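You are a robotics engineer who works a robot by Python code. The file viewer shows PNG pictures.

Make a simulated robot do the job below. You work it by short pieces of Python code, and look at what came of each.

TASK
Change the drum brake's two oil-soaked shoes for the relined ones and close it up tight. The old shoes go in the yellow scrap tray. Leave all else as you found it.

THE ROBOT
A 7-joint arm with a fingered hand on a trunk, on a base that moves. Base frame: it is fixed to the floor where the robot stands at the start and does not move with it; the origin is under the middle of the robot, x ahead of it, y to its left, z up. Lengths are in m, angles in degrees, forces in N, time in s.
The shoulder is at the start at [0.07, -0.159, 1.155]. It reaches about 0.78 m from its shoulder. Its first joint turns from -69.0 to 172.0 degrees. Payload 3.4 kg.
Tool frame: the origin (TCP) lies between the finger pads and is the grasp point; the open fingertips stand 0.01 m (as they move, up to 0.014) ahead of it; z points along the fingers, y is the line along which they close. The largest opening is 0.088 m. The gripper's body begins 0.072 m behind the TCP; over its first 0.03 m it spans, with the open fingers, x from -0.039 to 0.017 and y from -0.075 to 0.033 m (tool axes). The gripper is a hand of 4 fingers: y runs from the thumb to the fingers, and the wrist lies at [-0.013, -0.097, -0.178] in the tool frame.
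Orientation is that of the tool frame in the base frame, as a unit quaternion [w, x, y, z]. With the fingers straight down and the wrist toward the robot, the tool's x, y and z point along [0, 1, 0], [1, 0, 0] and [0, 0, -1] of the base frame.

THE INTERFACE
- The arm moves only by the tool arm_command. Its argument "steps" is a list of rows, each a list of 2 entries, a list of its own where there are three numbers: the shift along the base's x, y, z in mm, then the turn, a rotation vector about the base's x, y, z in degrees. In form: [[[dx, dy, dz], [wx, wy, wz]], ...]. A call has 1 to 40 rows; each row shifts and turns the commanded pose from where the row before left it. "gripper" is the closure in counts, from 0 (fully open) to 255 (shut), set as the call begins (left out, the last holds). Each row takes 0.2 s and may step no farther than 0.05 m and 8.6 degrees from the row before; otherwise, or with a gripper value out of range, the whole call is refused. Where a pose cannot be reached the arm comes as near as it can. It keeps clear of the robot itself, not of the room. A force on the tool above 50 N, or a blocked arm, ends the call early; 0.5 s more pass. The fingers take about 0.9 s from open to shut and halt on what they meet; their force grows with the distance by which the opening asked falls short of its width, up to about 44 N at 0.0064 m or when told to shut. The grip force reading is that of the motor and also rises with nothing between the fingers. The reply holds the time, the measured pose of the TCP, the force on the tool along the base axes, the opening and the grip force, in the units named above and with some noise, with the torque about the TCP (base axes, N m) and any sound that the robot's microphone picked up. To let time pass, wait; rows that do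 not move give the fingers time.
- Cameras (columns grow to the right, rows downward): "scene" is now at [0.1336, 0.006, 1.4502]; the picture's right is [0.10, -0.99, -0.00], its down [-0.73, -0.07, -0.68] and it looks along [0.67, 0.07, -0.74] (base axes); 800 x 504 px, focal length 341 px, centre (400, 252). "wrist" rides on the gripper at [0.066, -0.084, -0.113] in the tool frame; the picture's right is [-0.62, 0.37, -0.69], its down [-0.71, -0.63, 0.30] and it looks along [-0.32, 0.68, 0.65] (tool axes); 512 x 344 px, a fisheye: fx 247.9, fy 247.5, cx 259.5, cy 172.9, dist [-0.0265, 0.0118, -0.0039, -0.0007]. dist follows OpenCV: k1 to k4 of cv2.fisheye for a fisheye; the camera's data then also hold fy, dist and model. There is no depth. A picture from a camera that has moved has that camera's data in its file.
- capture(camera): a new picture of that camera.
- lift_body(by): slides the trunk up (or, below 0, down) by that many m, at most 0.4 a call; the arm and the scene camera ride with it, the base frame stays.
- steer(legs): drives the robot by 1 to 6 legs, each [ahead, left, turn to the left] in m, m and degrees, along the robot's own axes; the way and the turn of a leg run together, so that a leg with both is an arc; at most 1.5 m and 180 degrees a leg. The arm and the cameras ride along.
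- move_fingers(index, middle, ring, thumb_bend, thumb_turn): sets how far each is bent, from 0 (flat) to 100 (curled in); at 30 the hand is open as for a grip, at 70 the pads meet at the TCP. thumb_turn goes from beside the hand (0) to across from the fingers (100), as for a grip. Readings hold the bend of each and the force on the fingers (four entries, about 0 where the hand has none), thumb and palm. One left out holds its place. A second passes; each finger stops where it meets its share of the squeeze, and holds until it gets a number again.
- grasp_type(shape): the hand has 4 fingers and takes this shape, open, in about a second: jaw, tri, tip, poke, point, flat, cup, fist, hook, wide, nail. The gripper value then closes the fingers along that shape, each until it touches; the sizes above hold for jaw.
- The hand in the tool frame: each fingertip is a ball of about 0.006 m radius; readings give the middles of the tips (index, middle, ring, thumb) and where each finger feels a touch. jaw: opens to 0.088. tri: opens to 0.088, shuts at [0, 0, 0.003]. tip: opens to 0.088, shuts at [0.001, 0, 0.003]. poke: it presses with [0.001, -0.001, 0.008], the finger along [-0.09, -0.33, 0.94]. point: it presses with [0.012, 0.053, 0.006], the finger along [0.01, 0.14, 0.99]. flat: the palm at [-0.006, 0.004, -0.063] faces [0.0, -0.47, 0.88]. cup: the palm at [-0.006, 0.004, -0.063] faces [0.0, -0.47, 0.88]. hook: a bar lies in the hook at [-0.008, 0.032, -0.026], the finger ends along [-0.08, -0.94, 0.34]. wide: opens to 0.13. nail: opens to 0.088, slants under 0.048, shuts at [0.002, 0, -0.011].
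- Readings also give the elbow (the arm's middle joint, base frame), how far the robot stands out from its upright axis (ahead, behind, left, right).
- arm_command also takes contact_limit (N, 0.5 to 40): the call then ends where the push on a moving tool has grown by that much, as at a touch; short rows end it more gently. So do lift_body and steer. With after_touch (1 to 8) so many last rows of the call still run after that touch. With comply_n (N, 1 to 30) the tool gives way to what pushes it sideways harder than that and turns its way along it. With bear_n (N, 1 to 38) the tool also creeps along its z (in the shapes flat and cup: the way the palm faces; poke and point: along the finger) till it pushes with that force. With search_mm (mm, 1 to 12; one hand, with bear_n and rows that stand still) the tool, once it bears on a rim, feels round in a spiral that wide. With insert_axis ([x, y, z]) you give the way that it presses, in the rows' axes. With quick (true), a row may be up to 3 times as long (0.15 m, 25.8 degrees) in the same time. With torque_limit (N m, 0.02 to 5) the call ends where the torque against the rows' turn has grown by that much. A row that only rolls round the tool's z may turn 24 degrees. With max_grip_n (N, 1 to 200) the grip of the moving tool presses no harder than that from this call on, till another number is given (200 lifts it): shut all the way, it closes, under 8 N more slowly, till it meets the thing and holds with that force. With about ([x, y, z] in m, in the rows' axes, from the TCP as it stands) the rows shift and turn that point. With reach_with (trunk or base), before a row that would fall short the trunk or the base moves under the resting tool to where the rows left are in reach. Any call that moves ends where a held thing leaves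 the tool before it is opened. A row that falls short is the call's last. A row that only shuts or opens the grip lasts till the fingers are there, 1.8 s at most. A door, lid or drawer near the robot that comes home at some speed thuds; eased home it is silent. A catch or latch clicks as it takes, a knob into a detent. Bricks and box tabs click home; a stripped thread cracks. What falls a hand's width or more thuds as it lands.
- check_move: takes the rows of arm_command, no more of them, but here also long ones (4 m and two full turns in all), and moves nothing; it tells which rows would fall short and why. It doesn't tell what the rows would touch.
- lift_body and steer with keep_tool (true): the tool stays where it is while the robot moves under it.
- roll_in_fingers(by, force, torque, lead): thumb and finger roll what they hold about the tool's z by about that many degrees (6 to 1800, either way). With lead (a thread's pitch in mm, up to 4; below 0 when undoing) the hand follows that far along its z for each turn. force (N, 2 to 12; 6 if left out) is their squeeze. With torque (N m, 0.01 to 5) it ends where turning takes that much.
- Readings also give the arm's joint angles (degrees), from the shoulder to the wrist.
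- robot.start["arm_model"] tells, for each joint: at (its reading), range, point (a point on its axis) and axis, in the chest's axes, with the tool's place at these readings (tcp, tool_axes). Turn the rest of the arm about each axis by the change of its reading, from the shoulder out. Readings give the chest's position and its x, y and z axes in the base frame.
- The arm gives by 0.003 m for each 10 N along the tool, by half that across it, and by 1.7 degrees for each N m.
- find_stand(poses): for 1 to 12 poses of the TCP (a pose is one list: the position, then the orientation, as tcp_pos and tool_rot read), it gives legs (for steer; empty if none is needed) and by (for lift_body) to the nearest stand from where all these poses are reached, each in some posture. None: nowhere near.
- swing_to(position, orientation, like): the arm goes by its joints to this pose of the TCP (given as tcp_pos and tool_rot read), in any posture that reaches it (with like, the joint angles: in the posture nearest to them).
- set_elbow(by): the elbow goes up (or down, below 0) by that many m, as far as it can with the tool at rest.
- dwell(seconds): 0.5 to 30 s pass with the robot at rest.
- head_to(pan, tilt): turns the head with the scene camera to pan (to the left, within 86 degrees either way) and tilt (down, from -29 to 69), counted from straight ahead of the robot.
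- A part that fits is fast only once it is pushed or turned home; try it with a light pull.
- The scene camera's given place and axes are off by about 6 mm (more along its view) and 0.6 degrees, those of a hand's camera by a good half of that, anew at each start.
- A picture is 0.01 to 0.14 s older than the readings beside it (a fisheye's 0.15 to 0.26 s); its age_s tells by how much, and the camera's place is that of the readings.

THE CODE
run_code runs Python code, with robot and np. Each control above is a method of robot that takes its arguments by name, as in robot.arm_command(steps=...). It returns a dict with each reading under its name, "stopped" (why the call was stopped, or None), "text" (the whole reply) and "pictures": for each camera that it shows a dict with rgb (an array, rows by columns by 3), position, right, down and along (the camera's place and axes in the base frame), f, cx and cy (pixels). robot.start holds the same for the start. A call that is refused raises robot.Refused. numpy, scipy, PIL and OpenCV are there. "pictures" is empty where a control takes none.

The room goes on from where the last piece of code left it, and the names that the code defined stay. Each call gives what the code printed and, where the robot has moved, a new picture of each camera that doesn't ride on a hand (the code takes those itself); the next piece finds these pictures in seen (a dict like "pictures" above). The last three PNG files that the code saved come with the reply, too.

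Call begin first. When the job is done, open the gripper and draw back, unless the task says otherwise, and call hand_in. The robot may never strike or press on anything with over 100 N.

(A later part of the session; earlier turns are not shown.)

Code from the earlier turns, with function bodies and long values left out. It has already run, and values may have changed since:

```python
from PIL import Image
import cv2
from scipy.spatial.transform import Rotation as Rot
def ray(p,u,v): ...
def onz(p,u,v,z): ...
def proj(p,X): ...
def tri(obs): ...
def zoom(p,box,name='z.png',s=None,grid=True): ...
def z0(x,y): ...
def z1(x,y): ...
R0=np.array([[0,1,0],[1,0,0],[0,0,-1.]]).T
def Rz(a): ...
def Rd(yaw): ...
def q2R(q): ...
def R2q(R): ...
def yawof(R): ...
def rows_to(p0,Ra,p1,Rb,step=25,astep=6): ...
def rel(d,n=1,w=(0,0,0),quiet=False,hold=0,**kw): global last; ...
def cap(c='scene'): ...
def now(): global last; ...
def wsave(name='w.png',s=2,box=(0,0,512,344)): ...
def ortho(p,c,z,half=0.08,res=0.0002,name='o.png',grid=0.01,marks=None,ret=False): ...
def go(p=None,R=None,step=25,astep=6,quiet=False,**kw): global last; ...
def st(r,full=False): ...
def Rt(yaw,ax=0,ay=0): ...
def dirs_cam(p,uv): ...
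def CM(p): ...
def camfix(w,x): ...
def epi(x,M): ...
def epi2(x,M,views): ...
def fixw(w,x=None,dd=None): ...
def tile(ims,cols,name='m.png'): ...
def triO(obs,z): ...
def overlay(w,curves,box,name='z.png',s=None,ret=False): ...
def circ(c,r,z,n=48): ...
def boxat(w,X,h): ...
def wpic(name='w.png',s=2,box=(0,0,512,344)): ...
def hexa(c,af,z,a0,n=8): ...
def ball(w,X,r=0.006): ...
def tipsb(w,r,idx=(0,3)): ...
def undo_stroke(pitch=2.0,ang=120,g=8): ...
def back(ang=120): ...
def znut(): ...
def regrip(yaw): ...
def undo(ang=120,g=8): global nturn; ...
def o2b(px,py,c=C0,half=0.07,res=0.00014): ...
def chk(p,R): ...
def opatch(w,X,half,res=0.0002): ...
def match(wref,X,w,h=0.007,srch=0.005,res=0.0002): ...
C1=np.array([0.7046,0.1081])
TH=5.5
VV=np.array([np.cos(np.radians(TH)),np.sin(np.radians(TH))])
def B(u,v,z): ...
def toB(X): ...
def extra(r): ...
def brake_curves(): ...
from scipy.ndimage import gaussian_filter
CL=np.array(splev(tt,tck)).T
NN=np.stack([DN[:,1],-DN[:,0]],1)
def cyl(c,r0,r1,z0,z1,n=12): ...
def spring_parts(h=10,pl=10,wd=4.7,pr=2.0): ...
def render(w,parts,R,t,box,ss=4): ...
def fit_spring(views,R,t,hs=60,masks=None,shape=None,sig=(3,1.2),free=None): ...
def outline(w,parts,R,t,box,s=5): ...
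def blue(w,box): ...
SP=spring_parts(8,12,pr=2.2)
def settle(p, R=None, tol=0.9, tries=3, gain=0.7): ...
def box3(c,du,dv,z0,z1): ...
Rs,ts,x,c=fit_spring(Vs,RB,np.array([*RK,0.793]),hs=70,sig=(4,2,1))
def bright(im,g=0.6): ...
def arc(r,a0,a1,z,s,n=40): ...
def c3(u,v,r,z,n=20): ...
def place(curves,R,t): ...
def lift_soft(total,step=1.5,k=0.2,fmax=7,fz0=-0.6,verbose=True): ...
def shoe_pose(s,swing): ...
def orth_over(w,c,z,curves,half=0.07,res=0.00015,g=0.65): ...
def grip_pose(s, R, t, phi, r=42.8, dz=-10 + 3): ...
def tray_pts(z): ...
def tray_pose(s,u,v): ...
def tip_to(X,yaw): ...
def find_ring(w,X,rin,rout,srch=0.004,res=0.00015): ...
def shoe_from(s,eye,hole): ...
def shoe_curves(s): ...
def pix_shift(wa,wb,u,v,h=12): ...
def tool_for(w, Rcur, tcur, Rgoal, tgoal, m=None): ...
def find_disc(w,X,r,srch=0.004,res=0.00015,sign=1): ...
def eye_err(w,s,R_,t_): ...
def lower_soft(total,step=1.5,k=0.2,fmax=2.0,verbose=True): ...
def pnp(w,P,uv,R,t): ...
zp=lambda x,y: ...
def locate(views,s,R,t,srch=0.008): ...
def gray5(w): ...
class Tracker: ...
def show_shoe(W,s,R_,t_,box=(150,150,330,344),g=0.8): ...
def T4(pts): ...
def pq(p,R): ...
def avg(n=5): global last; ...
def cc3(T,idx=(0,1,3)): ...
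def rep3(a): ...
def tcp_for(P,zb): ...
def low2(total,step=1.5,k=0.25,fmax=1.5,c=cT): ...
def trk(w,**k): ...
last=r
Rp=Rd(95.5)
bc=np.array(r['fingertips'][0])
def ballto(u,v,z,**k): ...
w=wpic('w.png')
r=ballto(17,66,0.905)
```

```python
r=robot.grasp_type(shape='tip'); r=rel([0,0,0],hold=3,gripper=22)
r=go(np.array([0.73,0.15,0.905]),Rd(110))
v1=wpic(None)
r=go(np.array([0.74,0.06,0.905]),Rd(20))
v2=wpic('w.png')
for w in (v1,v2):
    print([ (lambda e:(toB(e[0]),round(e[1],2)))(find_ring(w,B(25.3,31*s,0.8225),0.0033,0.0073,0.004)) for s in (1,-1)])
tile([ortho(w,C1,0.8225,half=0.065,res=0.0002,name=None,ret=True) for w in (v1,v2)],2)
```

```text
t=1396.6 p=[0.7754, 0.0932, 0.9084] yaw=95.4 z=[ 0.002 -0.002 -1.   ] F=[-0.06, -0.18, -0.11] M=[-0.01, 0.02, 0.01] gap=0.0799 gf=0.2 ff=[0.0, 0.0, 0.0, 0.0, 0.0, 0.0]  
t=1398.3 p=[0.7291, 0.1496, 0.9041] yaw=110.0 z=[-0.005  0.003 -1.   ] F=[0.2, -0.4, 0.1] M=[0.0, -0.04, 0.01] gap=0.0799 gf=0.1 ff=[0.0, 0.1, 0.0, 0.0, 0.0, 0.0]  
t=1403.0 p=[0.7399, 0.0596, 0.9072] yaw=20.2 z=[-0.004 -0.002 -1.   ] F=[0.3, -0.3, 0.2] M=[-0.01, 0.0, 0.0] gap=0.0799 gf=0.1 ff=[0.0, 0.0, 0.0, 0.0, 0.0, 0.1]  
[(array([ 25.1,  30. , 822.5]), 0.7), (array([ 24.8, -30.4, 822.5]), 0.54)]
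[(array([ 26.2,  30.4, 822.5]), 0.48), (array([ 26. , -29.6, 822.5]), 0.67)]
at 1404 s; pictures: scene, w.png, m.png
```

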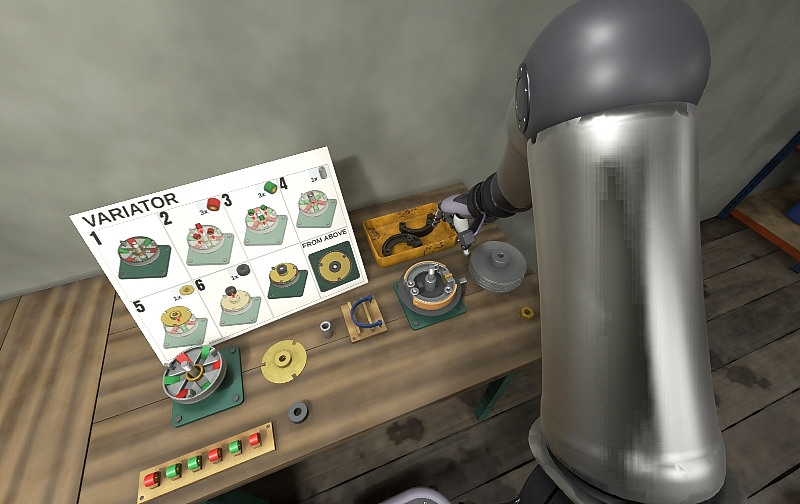

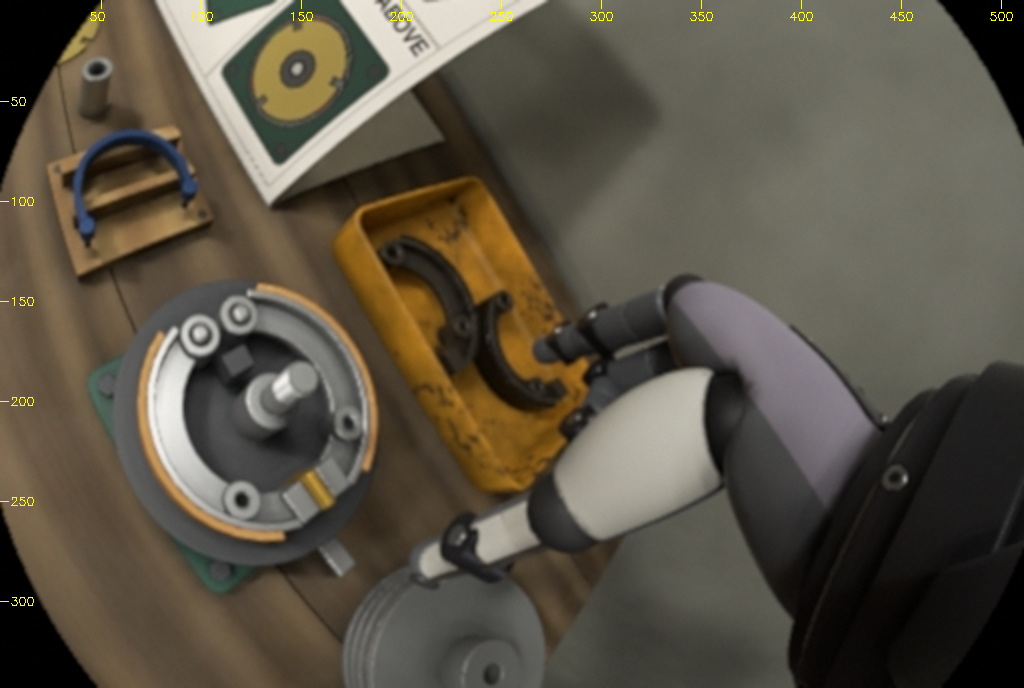

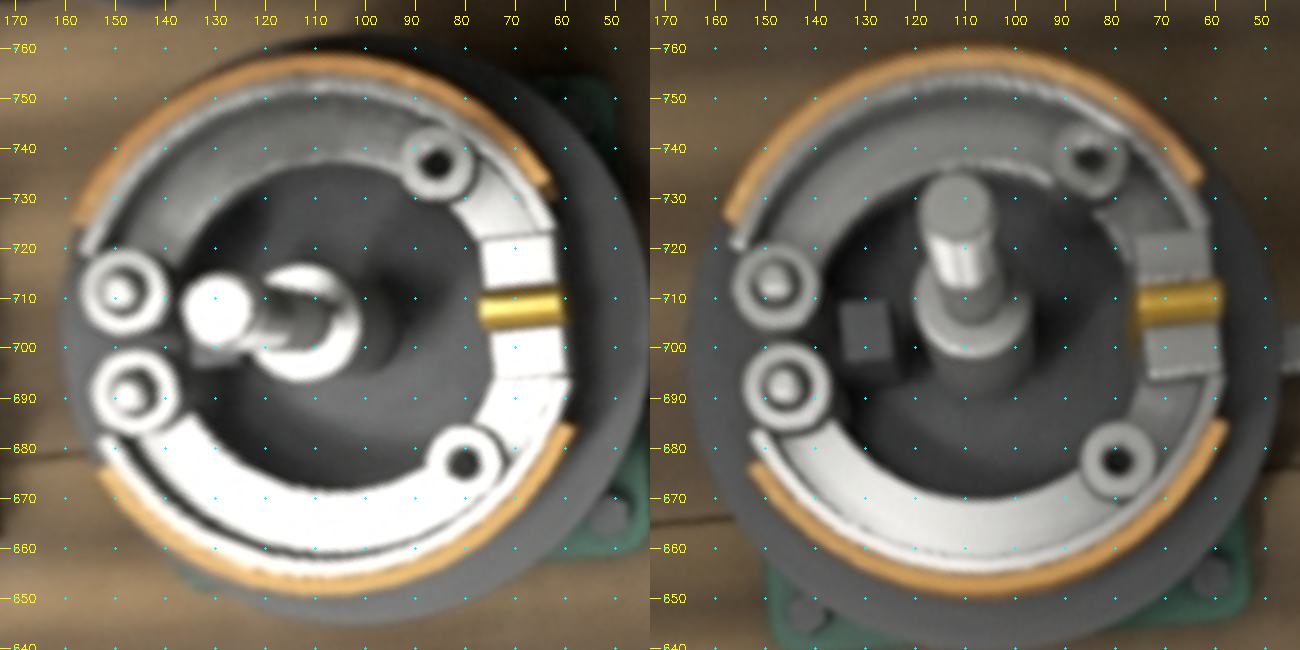

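```python
print(Rs,ts, type(SP))
r=go(np.array([0.70,0.15,0.905]),Rd(15))
r=go(np.array([0.69,0.235,0.885]),Rd(15))
s1=wpic('w.png')
print(r['joint angles'])
```

```text
[[ 0.1081  0.9938  0.0252]
 [-0.9934  0.109  -0.0363]
 [-0.0388 -0.0211  0.999 ]] [0.6888 0.2538 0.7948] <class 'list'>
t=1405.4 p=[0.7011, 0.1509, 0.9041] yaw=15.1 z=[ 0.002 -0.004 -1.   ] F=[-0.8, -0.4, -0.6] M=[0.0, -0.02, -0.03] gap=0.0799 gf=0.1 ff=[0.0, 0.1, 0.0, 0.1, 0.0, 0.0]  
t=1407.2 p=[0.6888, 0.2346, 0.8844] yaw=15.1 z=[ 0.    -0.003 -1.   ] F=[-0.3, 0.6, -0.8] M=[0.03, 0.0, -0.02] gap=0.0799 gf=0.1 ff=[0.0, 0.0, 0.0, 0.0, 0.1, 0.0]  
[145.8, -14.8, -3.7, 124.9, -38.7, 22.0, 42.3]
at 1408 s; pictures: scene, w.png
```

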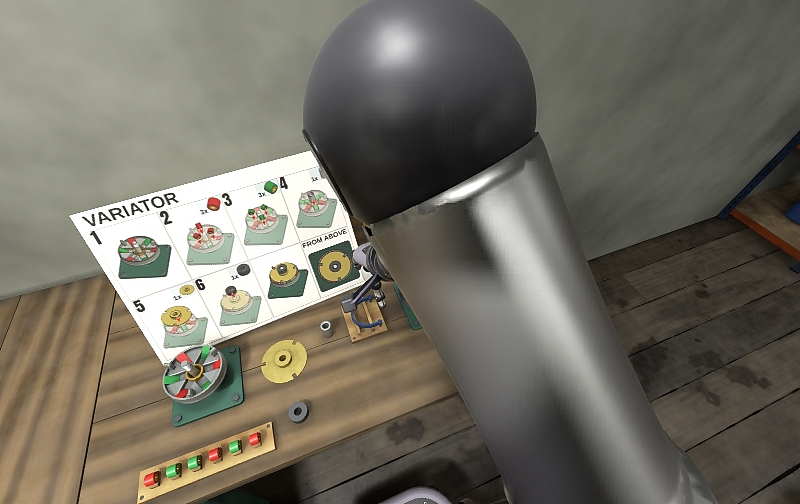

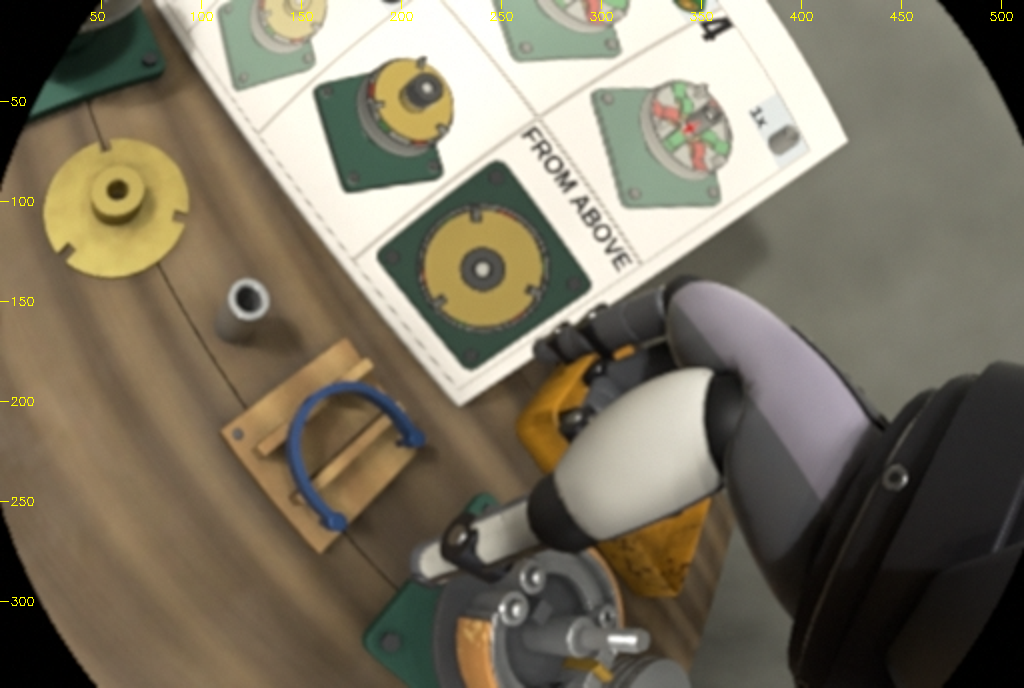

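```python
r=go(np.array([0.6905,0.238,0.835]),Rd(6))
s2=wpic(None)
Rs2,ts2,x,c=fit_spring([s1,s2,v1],Rs,ts); print(Rs2[:,2],ts2,yawof(Rs2@R0)+90,x.round(1),c)
print(CL.round(1)[::3].tolist())
def spring_curves(sp=31):
    return [np.vstack([np.c_[CL+2.35*NN,np.zeros(len(CL))],np.c_[CL-2.35*NN,np.zeros(len(CL))]])/1000,np.vstack([c3(25.3,sp*s,4.5,0,16) for s in (1,-1)])/1000,np.array([[25.3,sp,-20],[25.3,-sp,-20]])/1000]
ims=[overlay(w,place(spring_curves(),Rs2,ts2),tuple(int(a) for a in boxat(w,ts2,55)),None,s=5,ret=True) for w in (s1,s2,v1)]
tile(ims,3)
```

```text
t=1410.0 p=[0.6899, 0.2375, 0.8351] yaw=5.8 z=[-0.001  0.001 -1.   ] F=[0.3, -0.5, -0.7] M=[0.01, 0.03, 0.01] gap=0.0799 gf=0.0 ff=[0.0, 0.0, 0.0, 0.0, 0.0, 0.0]  
[0.0121 0.0026 0.9999] [0.6888 0.2541 0.7941] 6.390435577523462 [-0.1  0.3 -0.6  0.3 -1.1  0.1] 693.1540072408584
[[25.2, -30.9], [13.1, -31.7], [0.8, -29.9], [-10.1, -24.6], [-18.2, -15.7], [-22.1, -4.1], [-21.3, 8.2], [-15.9, 19.1], [-6.7, 26.8], [4.8, 30.9], [17.3, 31.7]]
at 1411 s; pictures: scene, m.png
```

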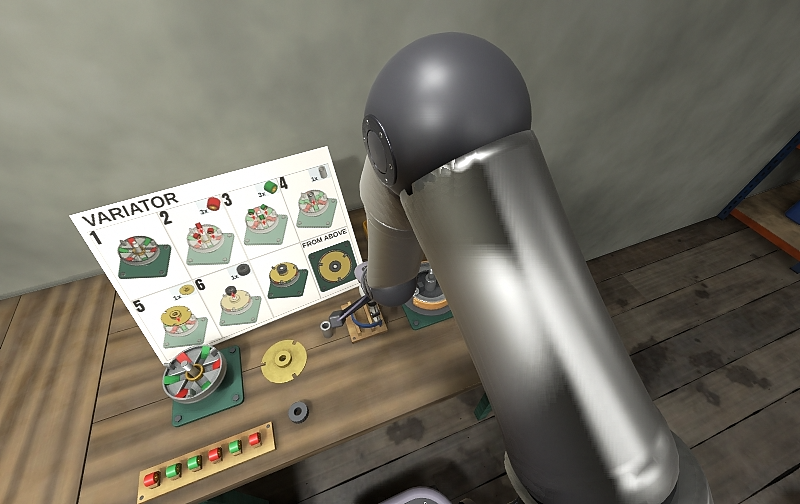

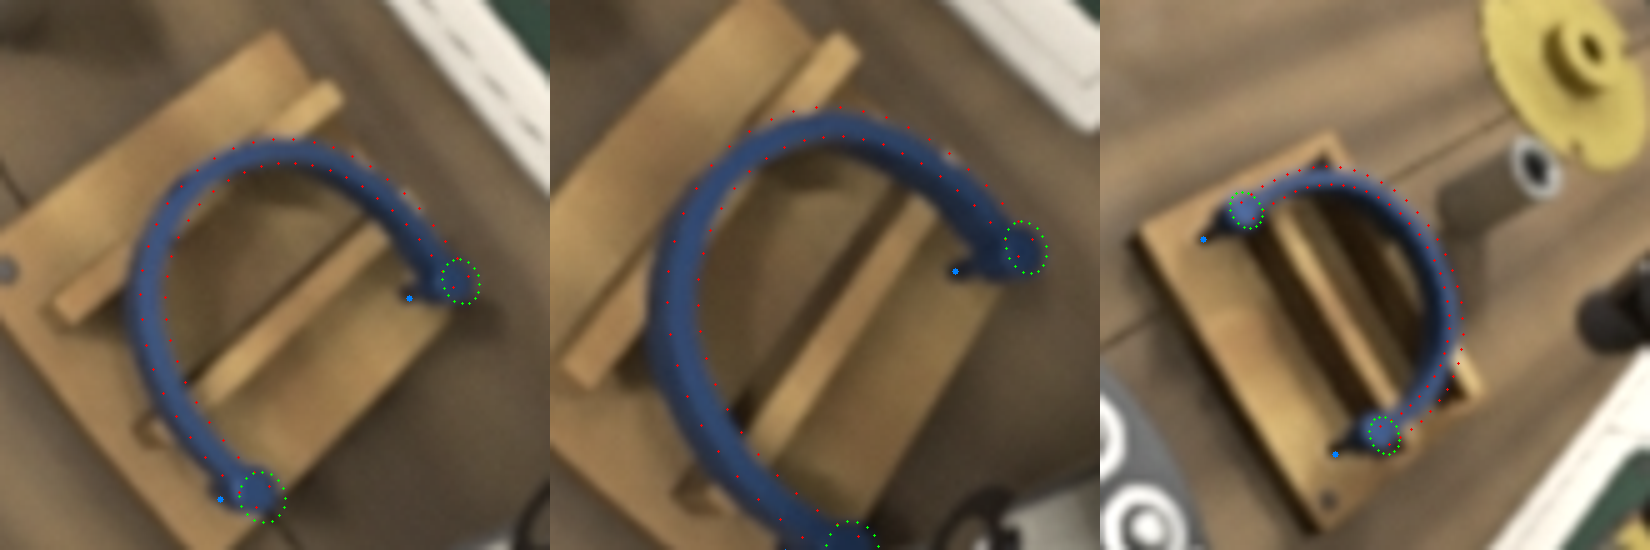

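```python
Rs,ts=Rz(6.3-90),ts2.copy(); ts[2]=0.7937
print(last['fingertips'])
pg=Rs@np.array([0.0165,0,0])+ts; pg[2]=0.792
r=go(pg+[0,0,0.012],Rd(6.3),step=8)
r=go(pg,Rd(6.3),step=3,contact_limit=2.5)
wpre=settle(pg,tol=0.7); st(last)
overlay(wpre,place(spring_curves(),Rs,ts)+[tipsb(wpre,last)],(140,120,320,330),'z.png')
```

```text
[[-0.0004, 0.0457, 0.0032], [-0.0067, -0.0033, -0.0395], [-0.0215, -0.0056, -0.0476], [-0.0002, -0.047, 0.0022]]
t=1412.6 p=[0.6902, 0.2376, 0.8035] yaw=6.0 z=[-0.001  0.001 -1.   ] F=[-0.2, 0.4, 0.0] M=[-0.02, -0.02, 0.02] gap=0.0799 gf=0.1 ff=[0.0, 0.1, 0.1, 0.0, 0.1, 0.1]  
t=1414.5 p=[0.6924, 0.2379, 0.7935] yaw=6.0 z=[-0.001  0.001 -1.   ] F=[0.8, 0.7, 0.9] M=[-0.01, 0.01, 0.02] gap=0.0799 gf=0.1 ff=[0.0, 0.0, 0.0, 0.1, 0.0, 0.1]  
settled, err [-0.6 -0.4  0.4] yaw 6.0
t=1418.5 p=[0.6899, 0.2379, 0.7926] yaw=6.0 z=[-0.001  0.001 -1.   ] F=[-0.04, 0.22, 0.12] M=[0.01, -0.01, -0.02] gap=0.0799 gf=0.1 ff=[0.1, 0.1, 0.0, 0.0, 0.0, 0.0]
at 1419 s; pictures: scene, z.png
```

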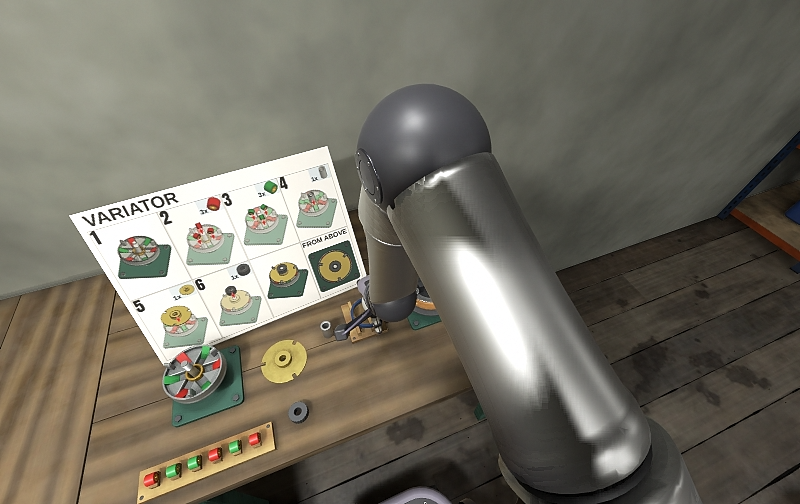

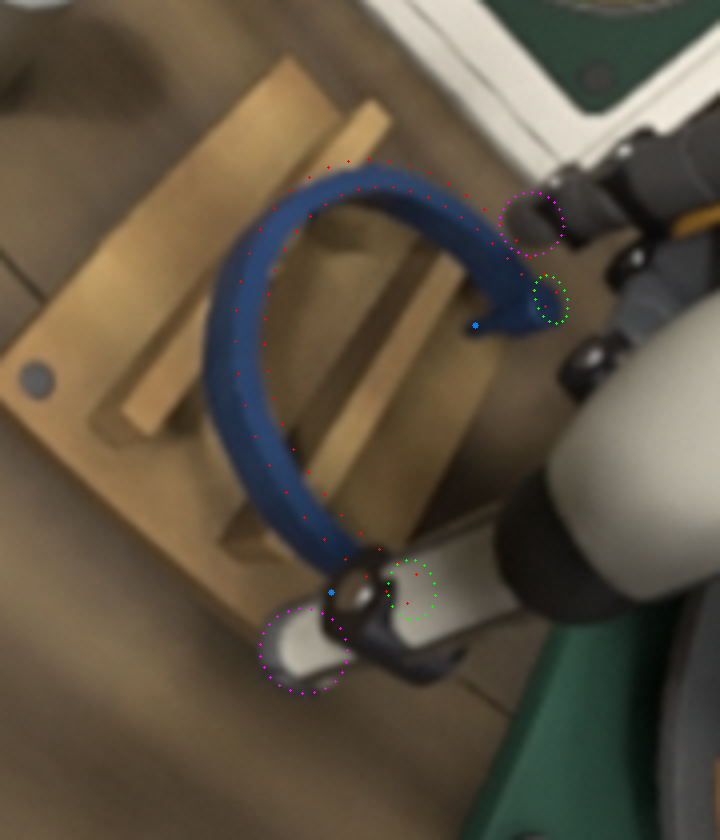

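```python
r=rel([0,0,-1.1],hold=2)
r=rel([0,0,0],hold=8,gripper=255,max_grip_n=10)
a=avg(2); print(a['p'],a['T'][[0,3]],a['F'],a['ff'],last.get('touch'))
wg=wpic(None)
r=rel([0,0,6],n=4,hold=3)
wl=wpic(None)
tile([zoom(w,(140,120,320,330),None,s=4) if False else np.array(Image.fromarray(w['rgb']).crop((140,120,320,330)).resize((720,840),Image.BICUBIC)) for w in (wg,wl)],2)
```

```text
t=1419.2 p=[0.6914, 0.2367, 0.7919] yaw=6.0 z=[-0.001  0.001 -1.   ] F=[0.06, 0.36, 0.56] M=[-0.02, -0.01, -0.02] gap=0.0799 gf=0.0 ff=[0.1, 0.0, 0.0, 0.0, 0.0, 0.1]  
t=1422.0 p=[0.6914, 0.2366, 0.7919] yaw=6.0 z=[-0.001  0.001 -1.   ] F=[-0.1, 0.12, -0.11] M=[0.0, -0.03, -0.03] gap=0.063 gf=10.1 ff=[9.2, 0.0, 0.0, 0.0, 9.3, 0.0]  touch: [[-0.0003, 0.0335, 0.003], -, -, [0.0, -0.0342, 0.003]]
[0.6914 0.2366 0.7919] [[-0.0003  0.0363  0.0022]
 [-0.0004 -0.0386  0.0029]] [-0.145 -0.31   0.02 ] [9.2  0.05 0.   0.1  9.2  0.  ] [[0.0, 0.0329, 0.0026], None, None, [-0.0003, -0.0333, 0.0031]]
t=1425.0 p=[0.6902, 0.2369, 0.7981] yaw=6.0 z=[-0.001  0.001 -1.   ] F=[-0.01, -0.01, -0.48] M=[-0.01, 0.01, -0.01] gap=0.063 gf=10.2 ff=[9.2, 0.0, 0.1, 0.1, 9.1, 0.0]  touch: [[0.0004, 0.0327, 0.0041], -, -, [0.0001, -0.0338, 0.0031]]
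at 1426 s; pictures: scene, m.png
```

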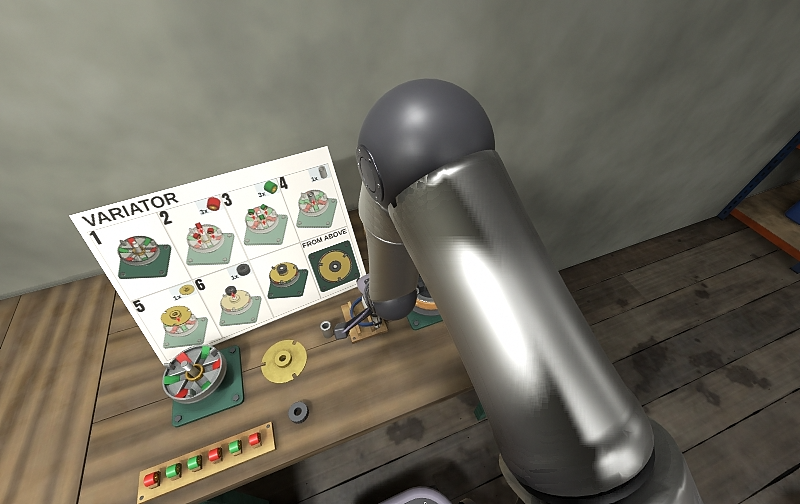

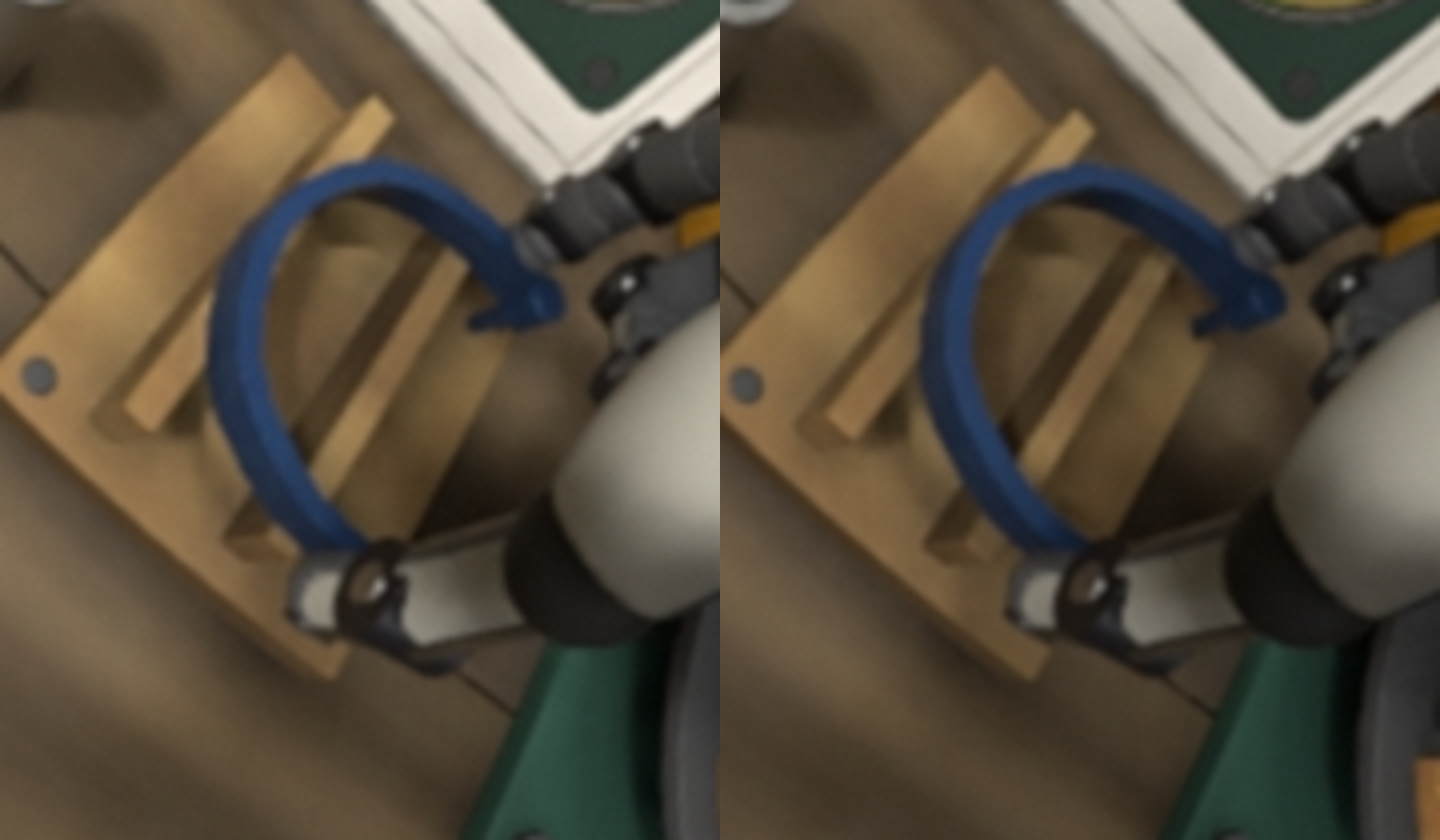

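```python
BOX=(180,145,295,285)
def handmask():
    m=np.ones((344,512),np.uint8)
    cv2.fillPoly(m,[np.array([[208,256],[232,252],[262,246],[300,246],[300,300],[208,300]])],0)
    return m.astype(float)[BOX[1]:BOX[3],BOX[0]:BOX[2]]
MK=handmask()
def fit_held(w,R,t,sig,gp=np.array([0.017,0,-0.004]),smooth=(2,0.8)):
    o=blue(w,BOX); sig=np.array(sig,float); x=np.zeros(6)
    def pose(x):
        Rn=R@Rot.from_rotvec(np.radians(x[3:6]*2)).as_matrix(); return Rn,t+R@(gp+x[:3]/1000)-Rn@gp
    for sg in smooth:
        def f(x):
            Rr,tr=pose(x); return np.concatenate([gaussian_filter((gaussian_filter(render(w,SP,Rr,tr,BOX),0.8)-o)*MK,sg).ravel(),1.5*x/sig])
        for it in range(8):
            e=f(x);J=np.stack([(f(x+dx*0.25)-f(x-dx*0.25))/0.5 for dx in np.eye(6)],1)
            stp=-np.linalg.solve(J.T@J+0.02*np.eye(6),J.T@e); x=x+stp
            if abs(stp).max()<0.02: break
    Rr,tr=pose(x); print('fit',x[:3].round(1),(2*x[3:]).round(1),'cost',round((f(x)**2).sum(),1),'up',Rr[:,2].round(3),'yaw',round(yawof(Rr@R0)+90,1),tr.round(4)); return Rr,tr
ts[2]=0.7927
Rg,tg=fit_held(wg,Rs,ts,(3,3,0.05,0.02,0.02,2))
Rg2,tg2=fit_held(wg,Rg,tg,(3,3,0.5,2,2,2))
def carry(w0,R,t,w1):
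    D=CM(w1)@CM(w0).T; return D@R,w1['position']+D@(t-w0['position'])
Rl_,tl_=fit_held(wl,*carry(wg,Rg,tg,wl),(0.4,0.2,0.4,0.2,5,0.2))
tile([overlay(w,place(spring_curves(),R_,t_),(170,140,310,290),None,s=5,ret=True) for w,R_,t_ in ((wg,Rg,tg),(wl,Rl_,tl_))],2)
```

```text
fit [ 0.9  2.  -0. ] [0.  0.  0.2] cost 173.7 up [-0. -0.  1.] yaw 6.5 [0.6908 0.2533 0.7927]
fit [ 0.1  0.2 -0.3] [ 0.7  0.3 -0.1] cost 168.9 up [-0.012 -0.007  1.   ] yaw 6.4 [0.691  0.2532 0.7925]
fit [-0.1 -0.  -0.2] [ 0.1 -4.   0. ] cost 199.0 up [-0.01   0.066  0.998] yaw 6.5 [0.6897 0.2537 0.7968]
at 1426 s; pictures: m.png
```

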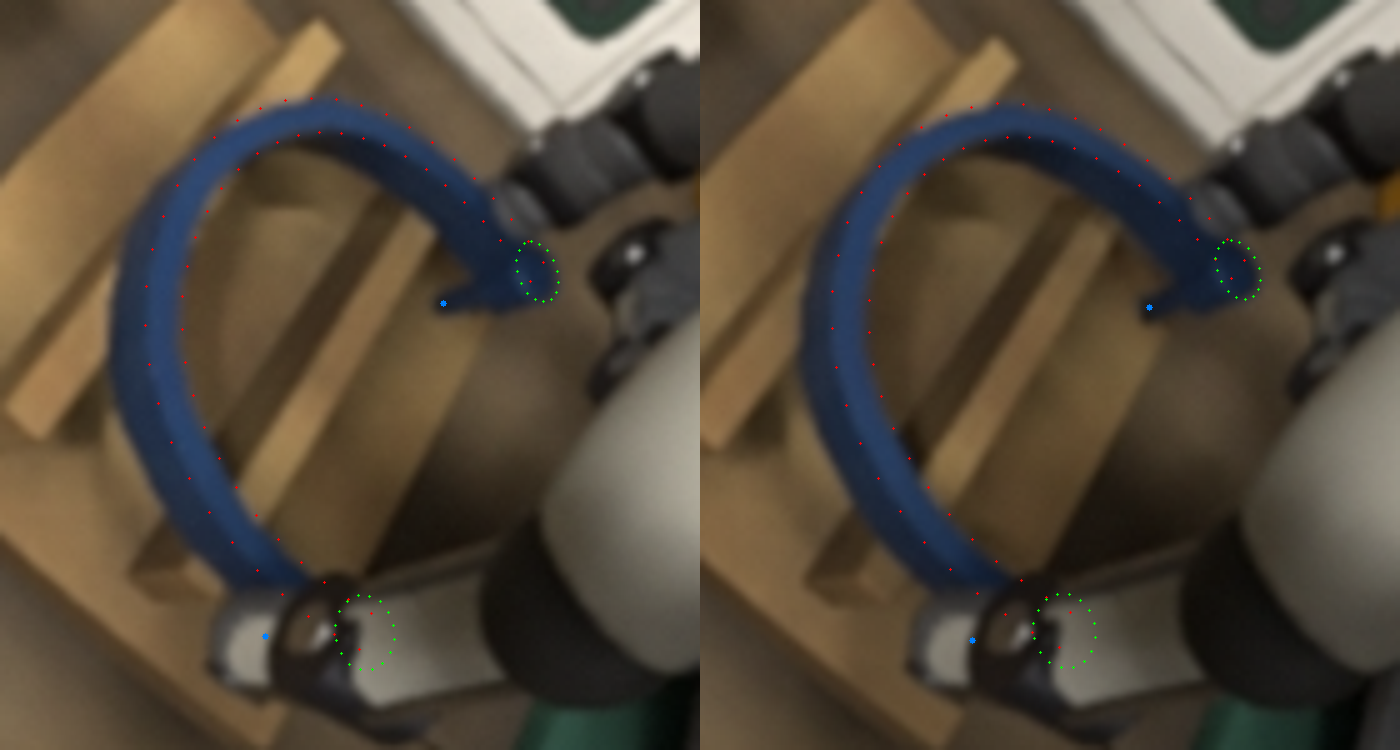

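```python
r=rel([0,0,20],n=4,hold=1)
r=rel([0,0,85],n=7,hold=2)
w=wpic(None); Rc,tc=fit_held(w,*carry(wl,Rl_,tl_,w),(0.4,0.2,0.4,0.2,5,0.2)); wprev=w
r=go(B(17,0,0.903),Rd(5.5),step=12)
w=wpic('w.png'); Rc,tc=fit_held(w,*carry(wprev,Rc,tc,w),(0.4,0.2,0.4,0.2,5,0.2)); wprev=w
overlay(w,place(spring_curves(),Rc,tc),(170,140,310,290),'z.png',s=5)
```

```text
t=1426.8 p=[0.6913, 0.2373, 0.8181] yaw=6.0 z=[-0.001  0.001 -1.   ] F=[0.7, -0.9, -0.4] M=[0.01, 0.01, -0.03] gap=0.063 gf=10.1 ff=[9.2, 0.1, 0.0, 0.0, 9.3, 0.1]  touch: [[0.0002, 0.0329, 0.0028], -, -, [-0.0003, -0.0332, 0.0028]]
t=1428.8 p=[0.6896, 0.2362, 0.9032] yaw=6.4 z=[ 0.  0. -1.] F=[0.11, -0.46, -0.38] M=[-0.02, 0.0, -0.01] gap=0.063 gf=9.8 ff=[9.2, 0.1, 0.1, 0.0, 9.2, 0.0]  touch: [[0.0007, 0.0332, 0.004], -, -, [-0.0009, -0.0332, 0.0038]]
fit [-0.1  0.   0.2] [-0.  -1.1 -0.3] cost 386.1 up [-0.012  0.085  0.997] yaw 6.7 [0.6883 0.2536 0.9018]
t=1432.8 p=[0.7072, 0.0914, 0.902] yaw=5.4 z=[-0.003  0.006 -1.   ] F=[0.0, 0.4, 0.3] M=[0.0, -0.01, 0.04] gap=0.063 gf=10.0 ff=[9.1, 0.0, 0.1, 0.0, 9.1, 0.0]  touch: [[0.0, 0.0328, 0.0046], -, -, [0.0002, -0.0339, 0.0024]]
fit [-0.3  0.   0.1] [0.1 1.1 0. ] cost 522.1 up [-0.01   0.065  0.998] yaw 5.7 [0.7069 0.1085 0.9023]
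at 1433 s; pictures: scene, w.png, z.png
```

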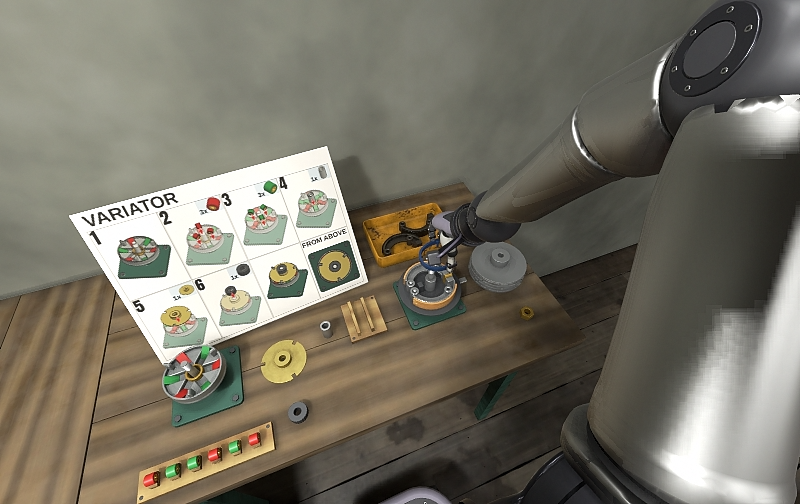

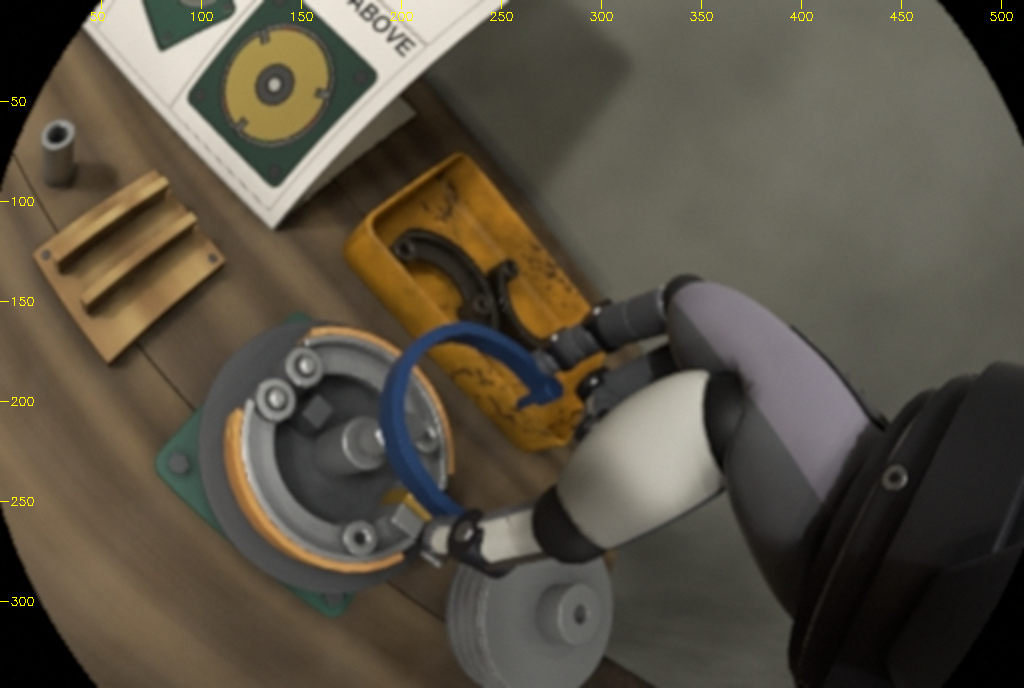

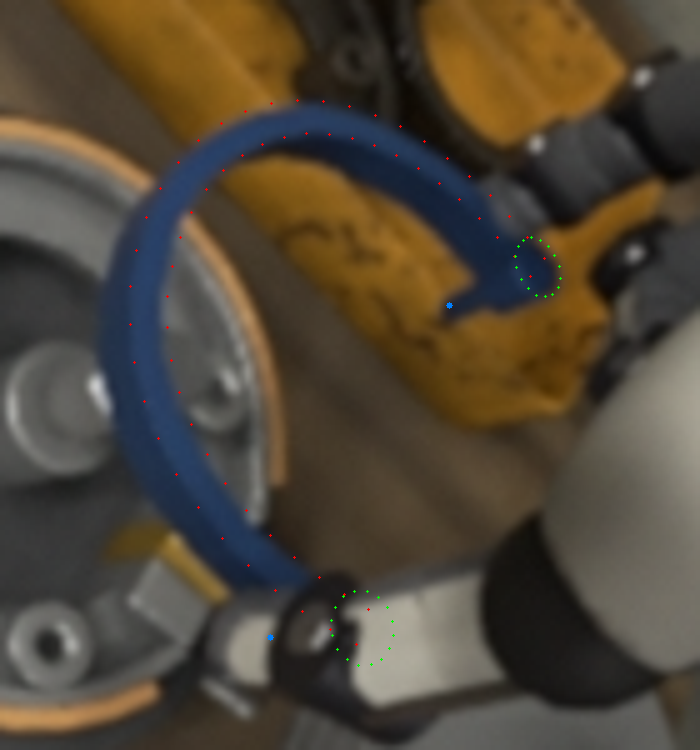

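```python
def blue(w,box):
    a=w['rgb'][box[1]:box[3],box[0]:box[2]].astype(float); s=(a[...,2]-a[...,0])/(a[...,1]+8)
    return np.clip((s-0.08)/0.5,0,1)
Rg,tg=fit_held(wg,Rg,tg,(3,3,0.05,0.02,0.02,2))
Rl_,tl_=fit_held(wl,*carry(wg,Rg,tg,wl),(0.4,0.2,0.4,0.2,5,0.2))
Rc,tc=fit_held(w,*carry(wg,Rg,tg,w),(0.4,0.2,0.4,0.2,5,0.2))
Rgoal=Rz(TH-90); tgoal=B(0.2,0,0.8305)
pT,Rtool=tool_for(w,Rc,tc,Rgoal,tgoal+[0,0,0.018])
print(pT,yawof(Rtool),Rtool[:,2])
r=go(pT+[0,0,0.045],Rtool,step=8,astep=2)
r=go(pT,Rtool,step=7)
w=settle(pT,tol=0.8); Rc,tc=fit_held(w,*carry(wg,Rg,tg,w),(0.4,0.2,0.4,0.2,5,0.2))
holes=[np.vstack([circ(B(25.5,30.1*s,0)[:2],rr,0.8225,20) for s in (1,-1) for rr in (0.003,0.0075)])]
overlay(w,place(spring_curves(),Rc,tc)+holes+brake_curves()[:2],(160,140,320,310),'z.png',s=6)
```

```text
fit [ 0.3  0.  -0. ] [ 0.  -0.   1.1] cost 243.8 up [-0.  0.  1.] yaw 7.6 [0.6905 0.253  0.7927]
fit [ 0.   0.1 -0.3] [ 0.1 -4.5 -0. ] cost 250.4 up [-0.012  0.075  0.997] yaw 7.5 [0.6896 0.2534 0.7965]
fit [-0.4  0.1 -0.1] [ 0.3 -5.1 -0. ] cost 163.6 up [-0.016  0.083  0.996] yaw 6.9 [0.7066 0.1081 0.9019]
[0.7044 0.0908 0.8477] 3.9343970393366963 [-0.018   0.0876 -0.996 ]
t=1434.9 p=[0.705, 0.0904, 0.8926] yaw=4.1 z=[-0.014  0.082 -0.997] F=[0.0, 1.1, -0.1] M=[-0.03, -0.04, 0.04] gap=0.063 gf=10.0 ff=[9.0, 0.0, 0.0, 0.0, 9.0, 0.0]  touch: [[0.0008, 0.0331, 0.0039], -, -, [-0.0002, -0.0345, 0.003]]
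t=1437.3 p=[0.7051, 0.0916, 0.8489] yaw=4.1 z=[-0.013  0.089 -0.996] F=[0.2, 0.1, -0.9] M=[-0.04, -0.02, 0.01] gap=0.063 gf=9.7 ff=[9.1, 0.0, 0.0, 0.1, 9.1, 0.0]  touch: [[-0.0003, 0.0323, 0.0046], -, -, [0.0005, -0.0337, 0.0031]]
settled, err [-0.5 -1.2 -0.4] yaw 4.1
fit [-0.2 -0.  -0.3] [-0.1 -5.4 -0. ] cost 186.3 up [0.005 0.005 1.   ] yaw 5.7 [0.7035 0.1065 0.8474]
at 1441 s; pictures: scene, z.png
```

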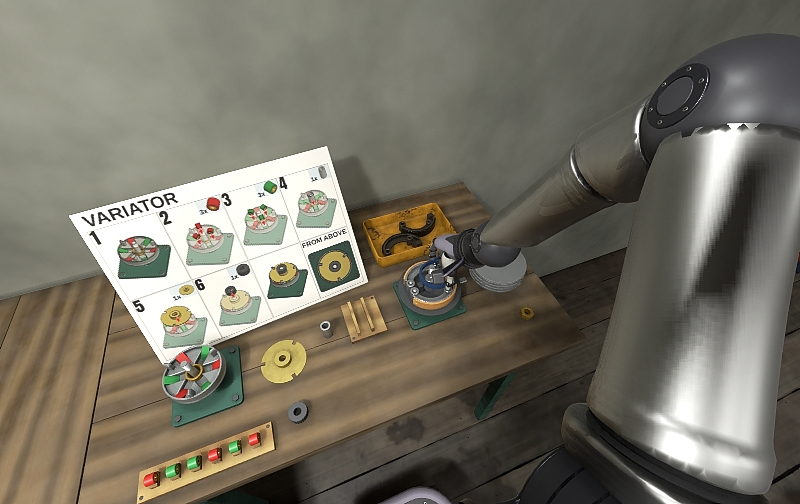

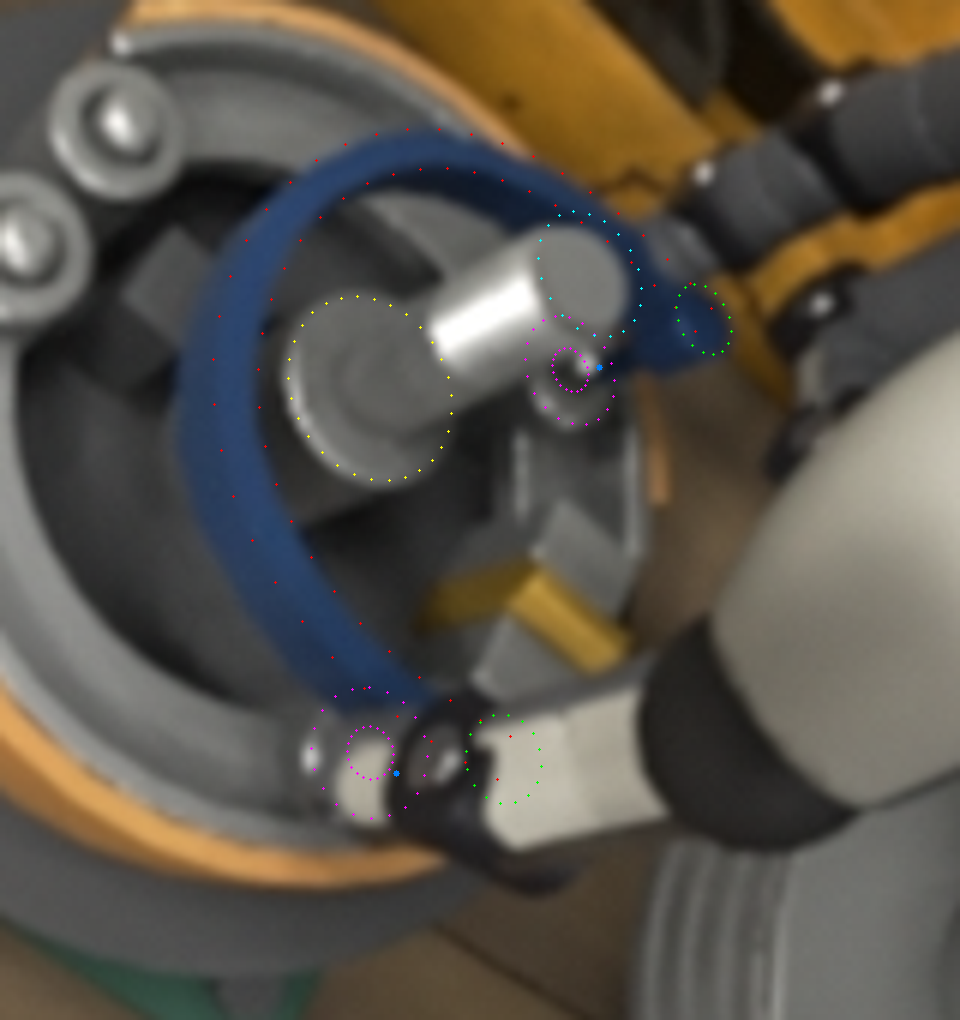

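```python
pT=w['m']+np.array([0.0021,0.0019,-0.0035])
Rtool=Rz(0.4)@w['R']
r=go(pT,Rtool,step=2,astep=1)
w=settle(pT,tol=0.7); Rc,tc=fit_held(w,*carry(wg,Rg,tg,w),(0.4,0.2,0.4,0.2,5,0.2)); print(toB(tc))
i1=overlay(w,place(spring_curves(),Rc,tc)+holes,(235,175,295,225),None,s=12,ret=True)
i2=overlay(w,[],(235,175,295,225),None,s=12,ret=True)
tile([bright(i1,0.7),bright(i2,0.7)],2)
overlay(w,place(spring_curves(),Rc,tc)+holes+brake_curves()[:2],(160,140,320,310),'z.png',s=6)
```

```text
t=1442.8 p=[0.7061, 0.0914, 0.8442] yaw=4.1 z=[-0.013  0.089 -0.996] F=[-0.4, 0.5, -0.2] M=[0.0, 0.01, -0.01] gap=0.063 gf=10.2 ff=[8.8, 0.0, 0.0, 0.0, 8.7, 0.0]  touch: [[-0.0002, 0.0331, 0.003], -, -, [0.0008, -0.0344, 0.003]]
settled, err [-0.1 -0.2 -0.3] yaw 4.1
fit [-0.5  0.  -0.3] [-0.1 -5.  -0.1] cost 245.3 up [ 0.004 -0.003  1.   ] yaw 5.6 [0.7057 0.1086 0.8437]
[ -0.4   1.2 843.7]
at 1443 s; pictures: scene, m.png, z.png
```

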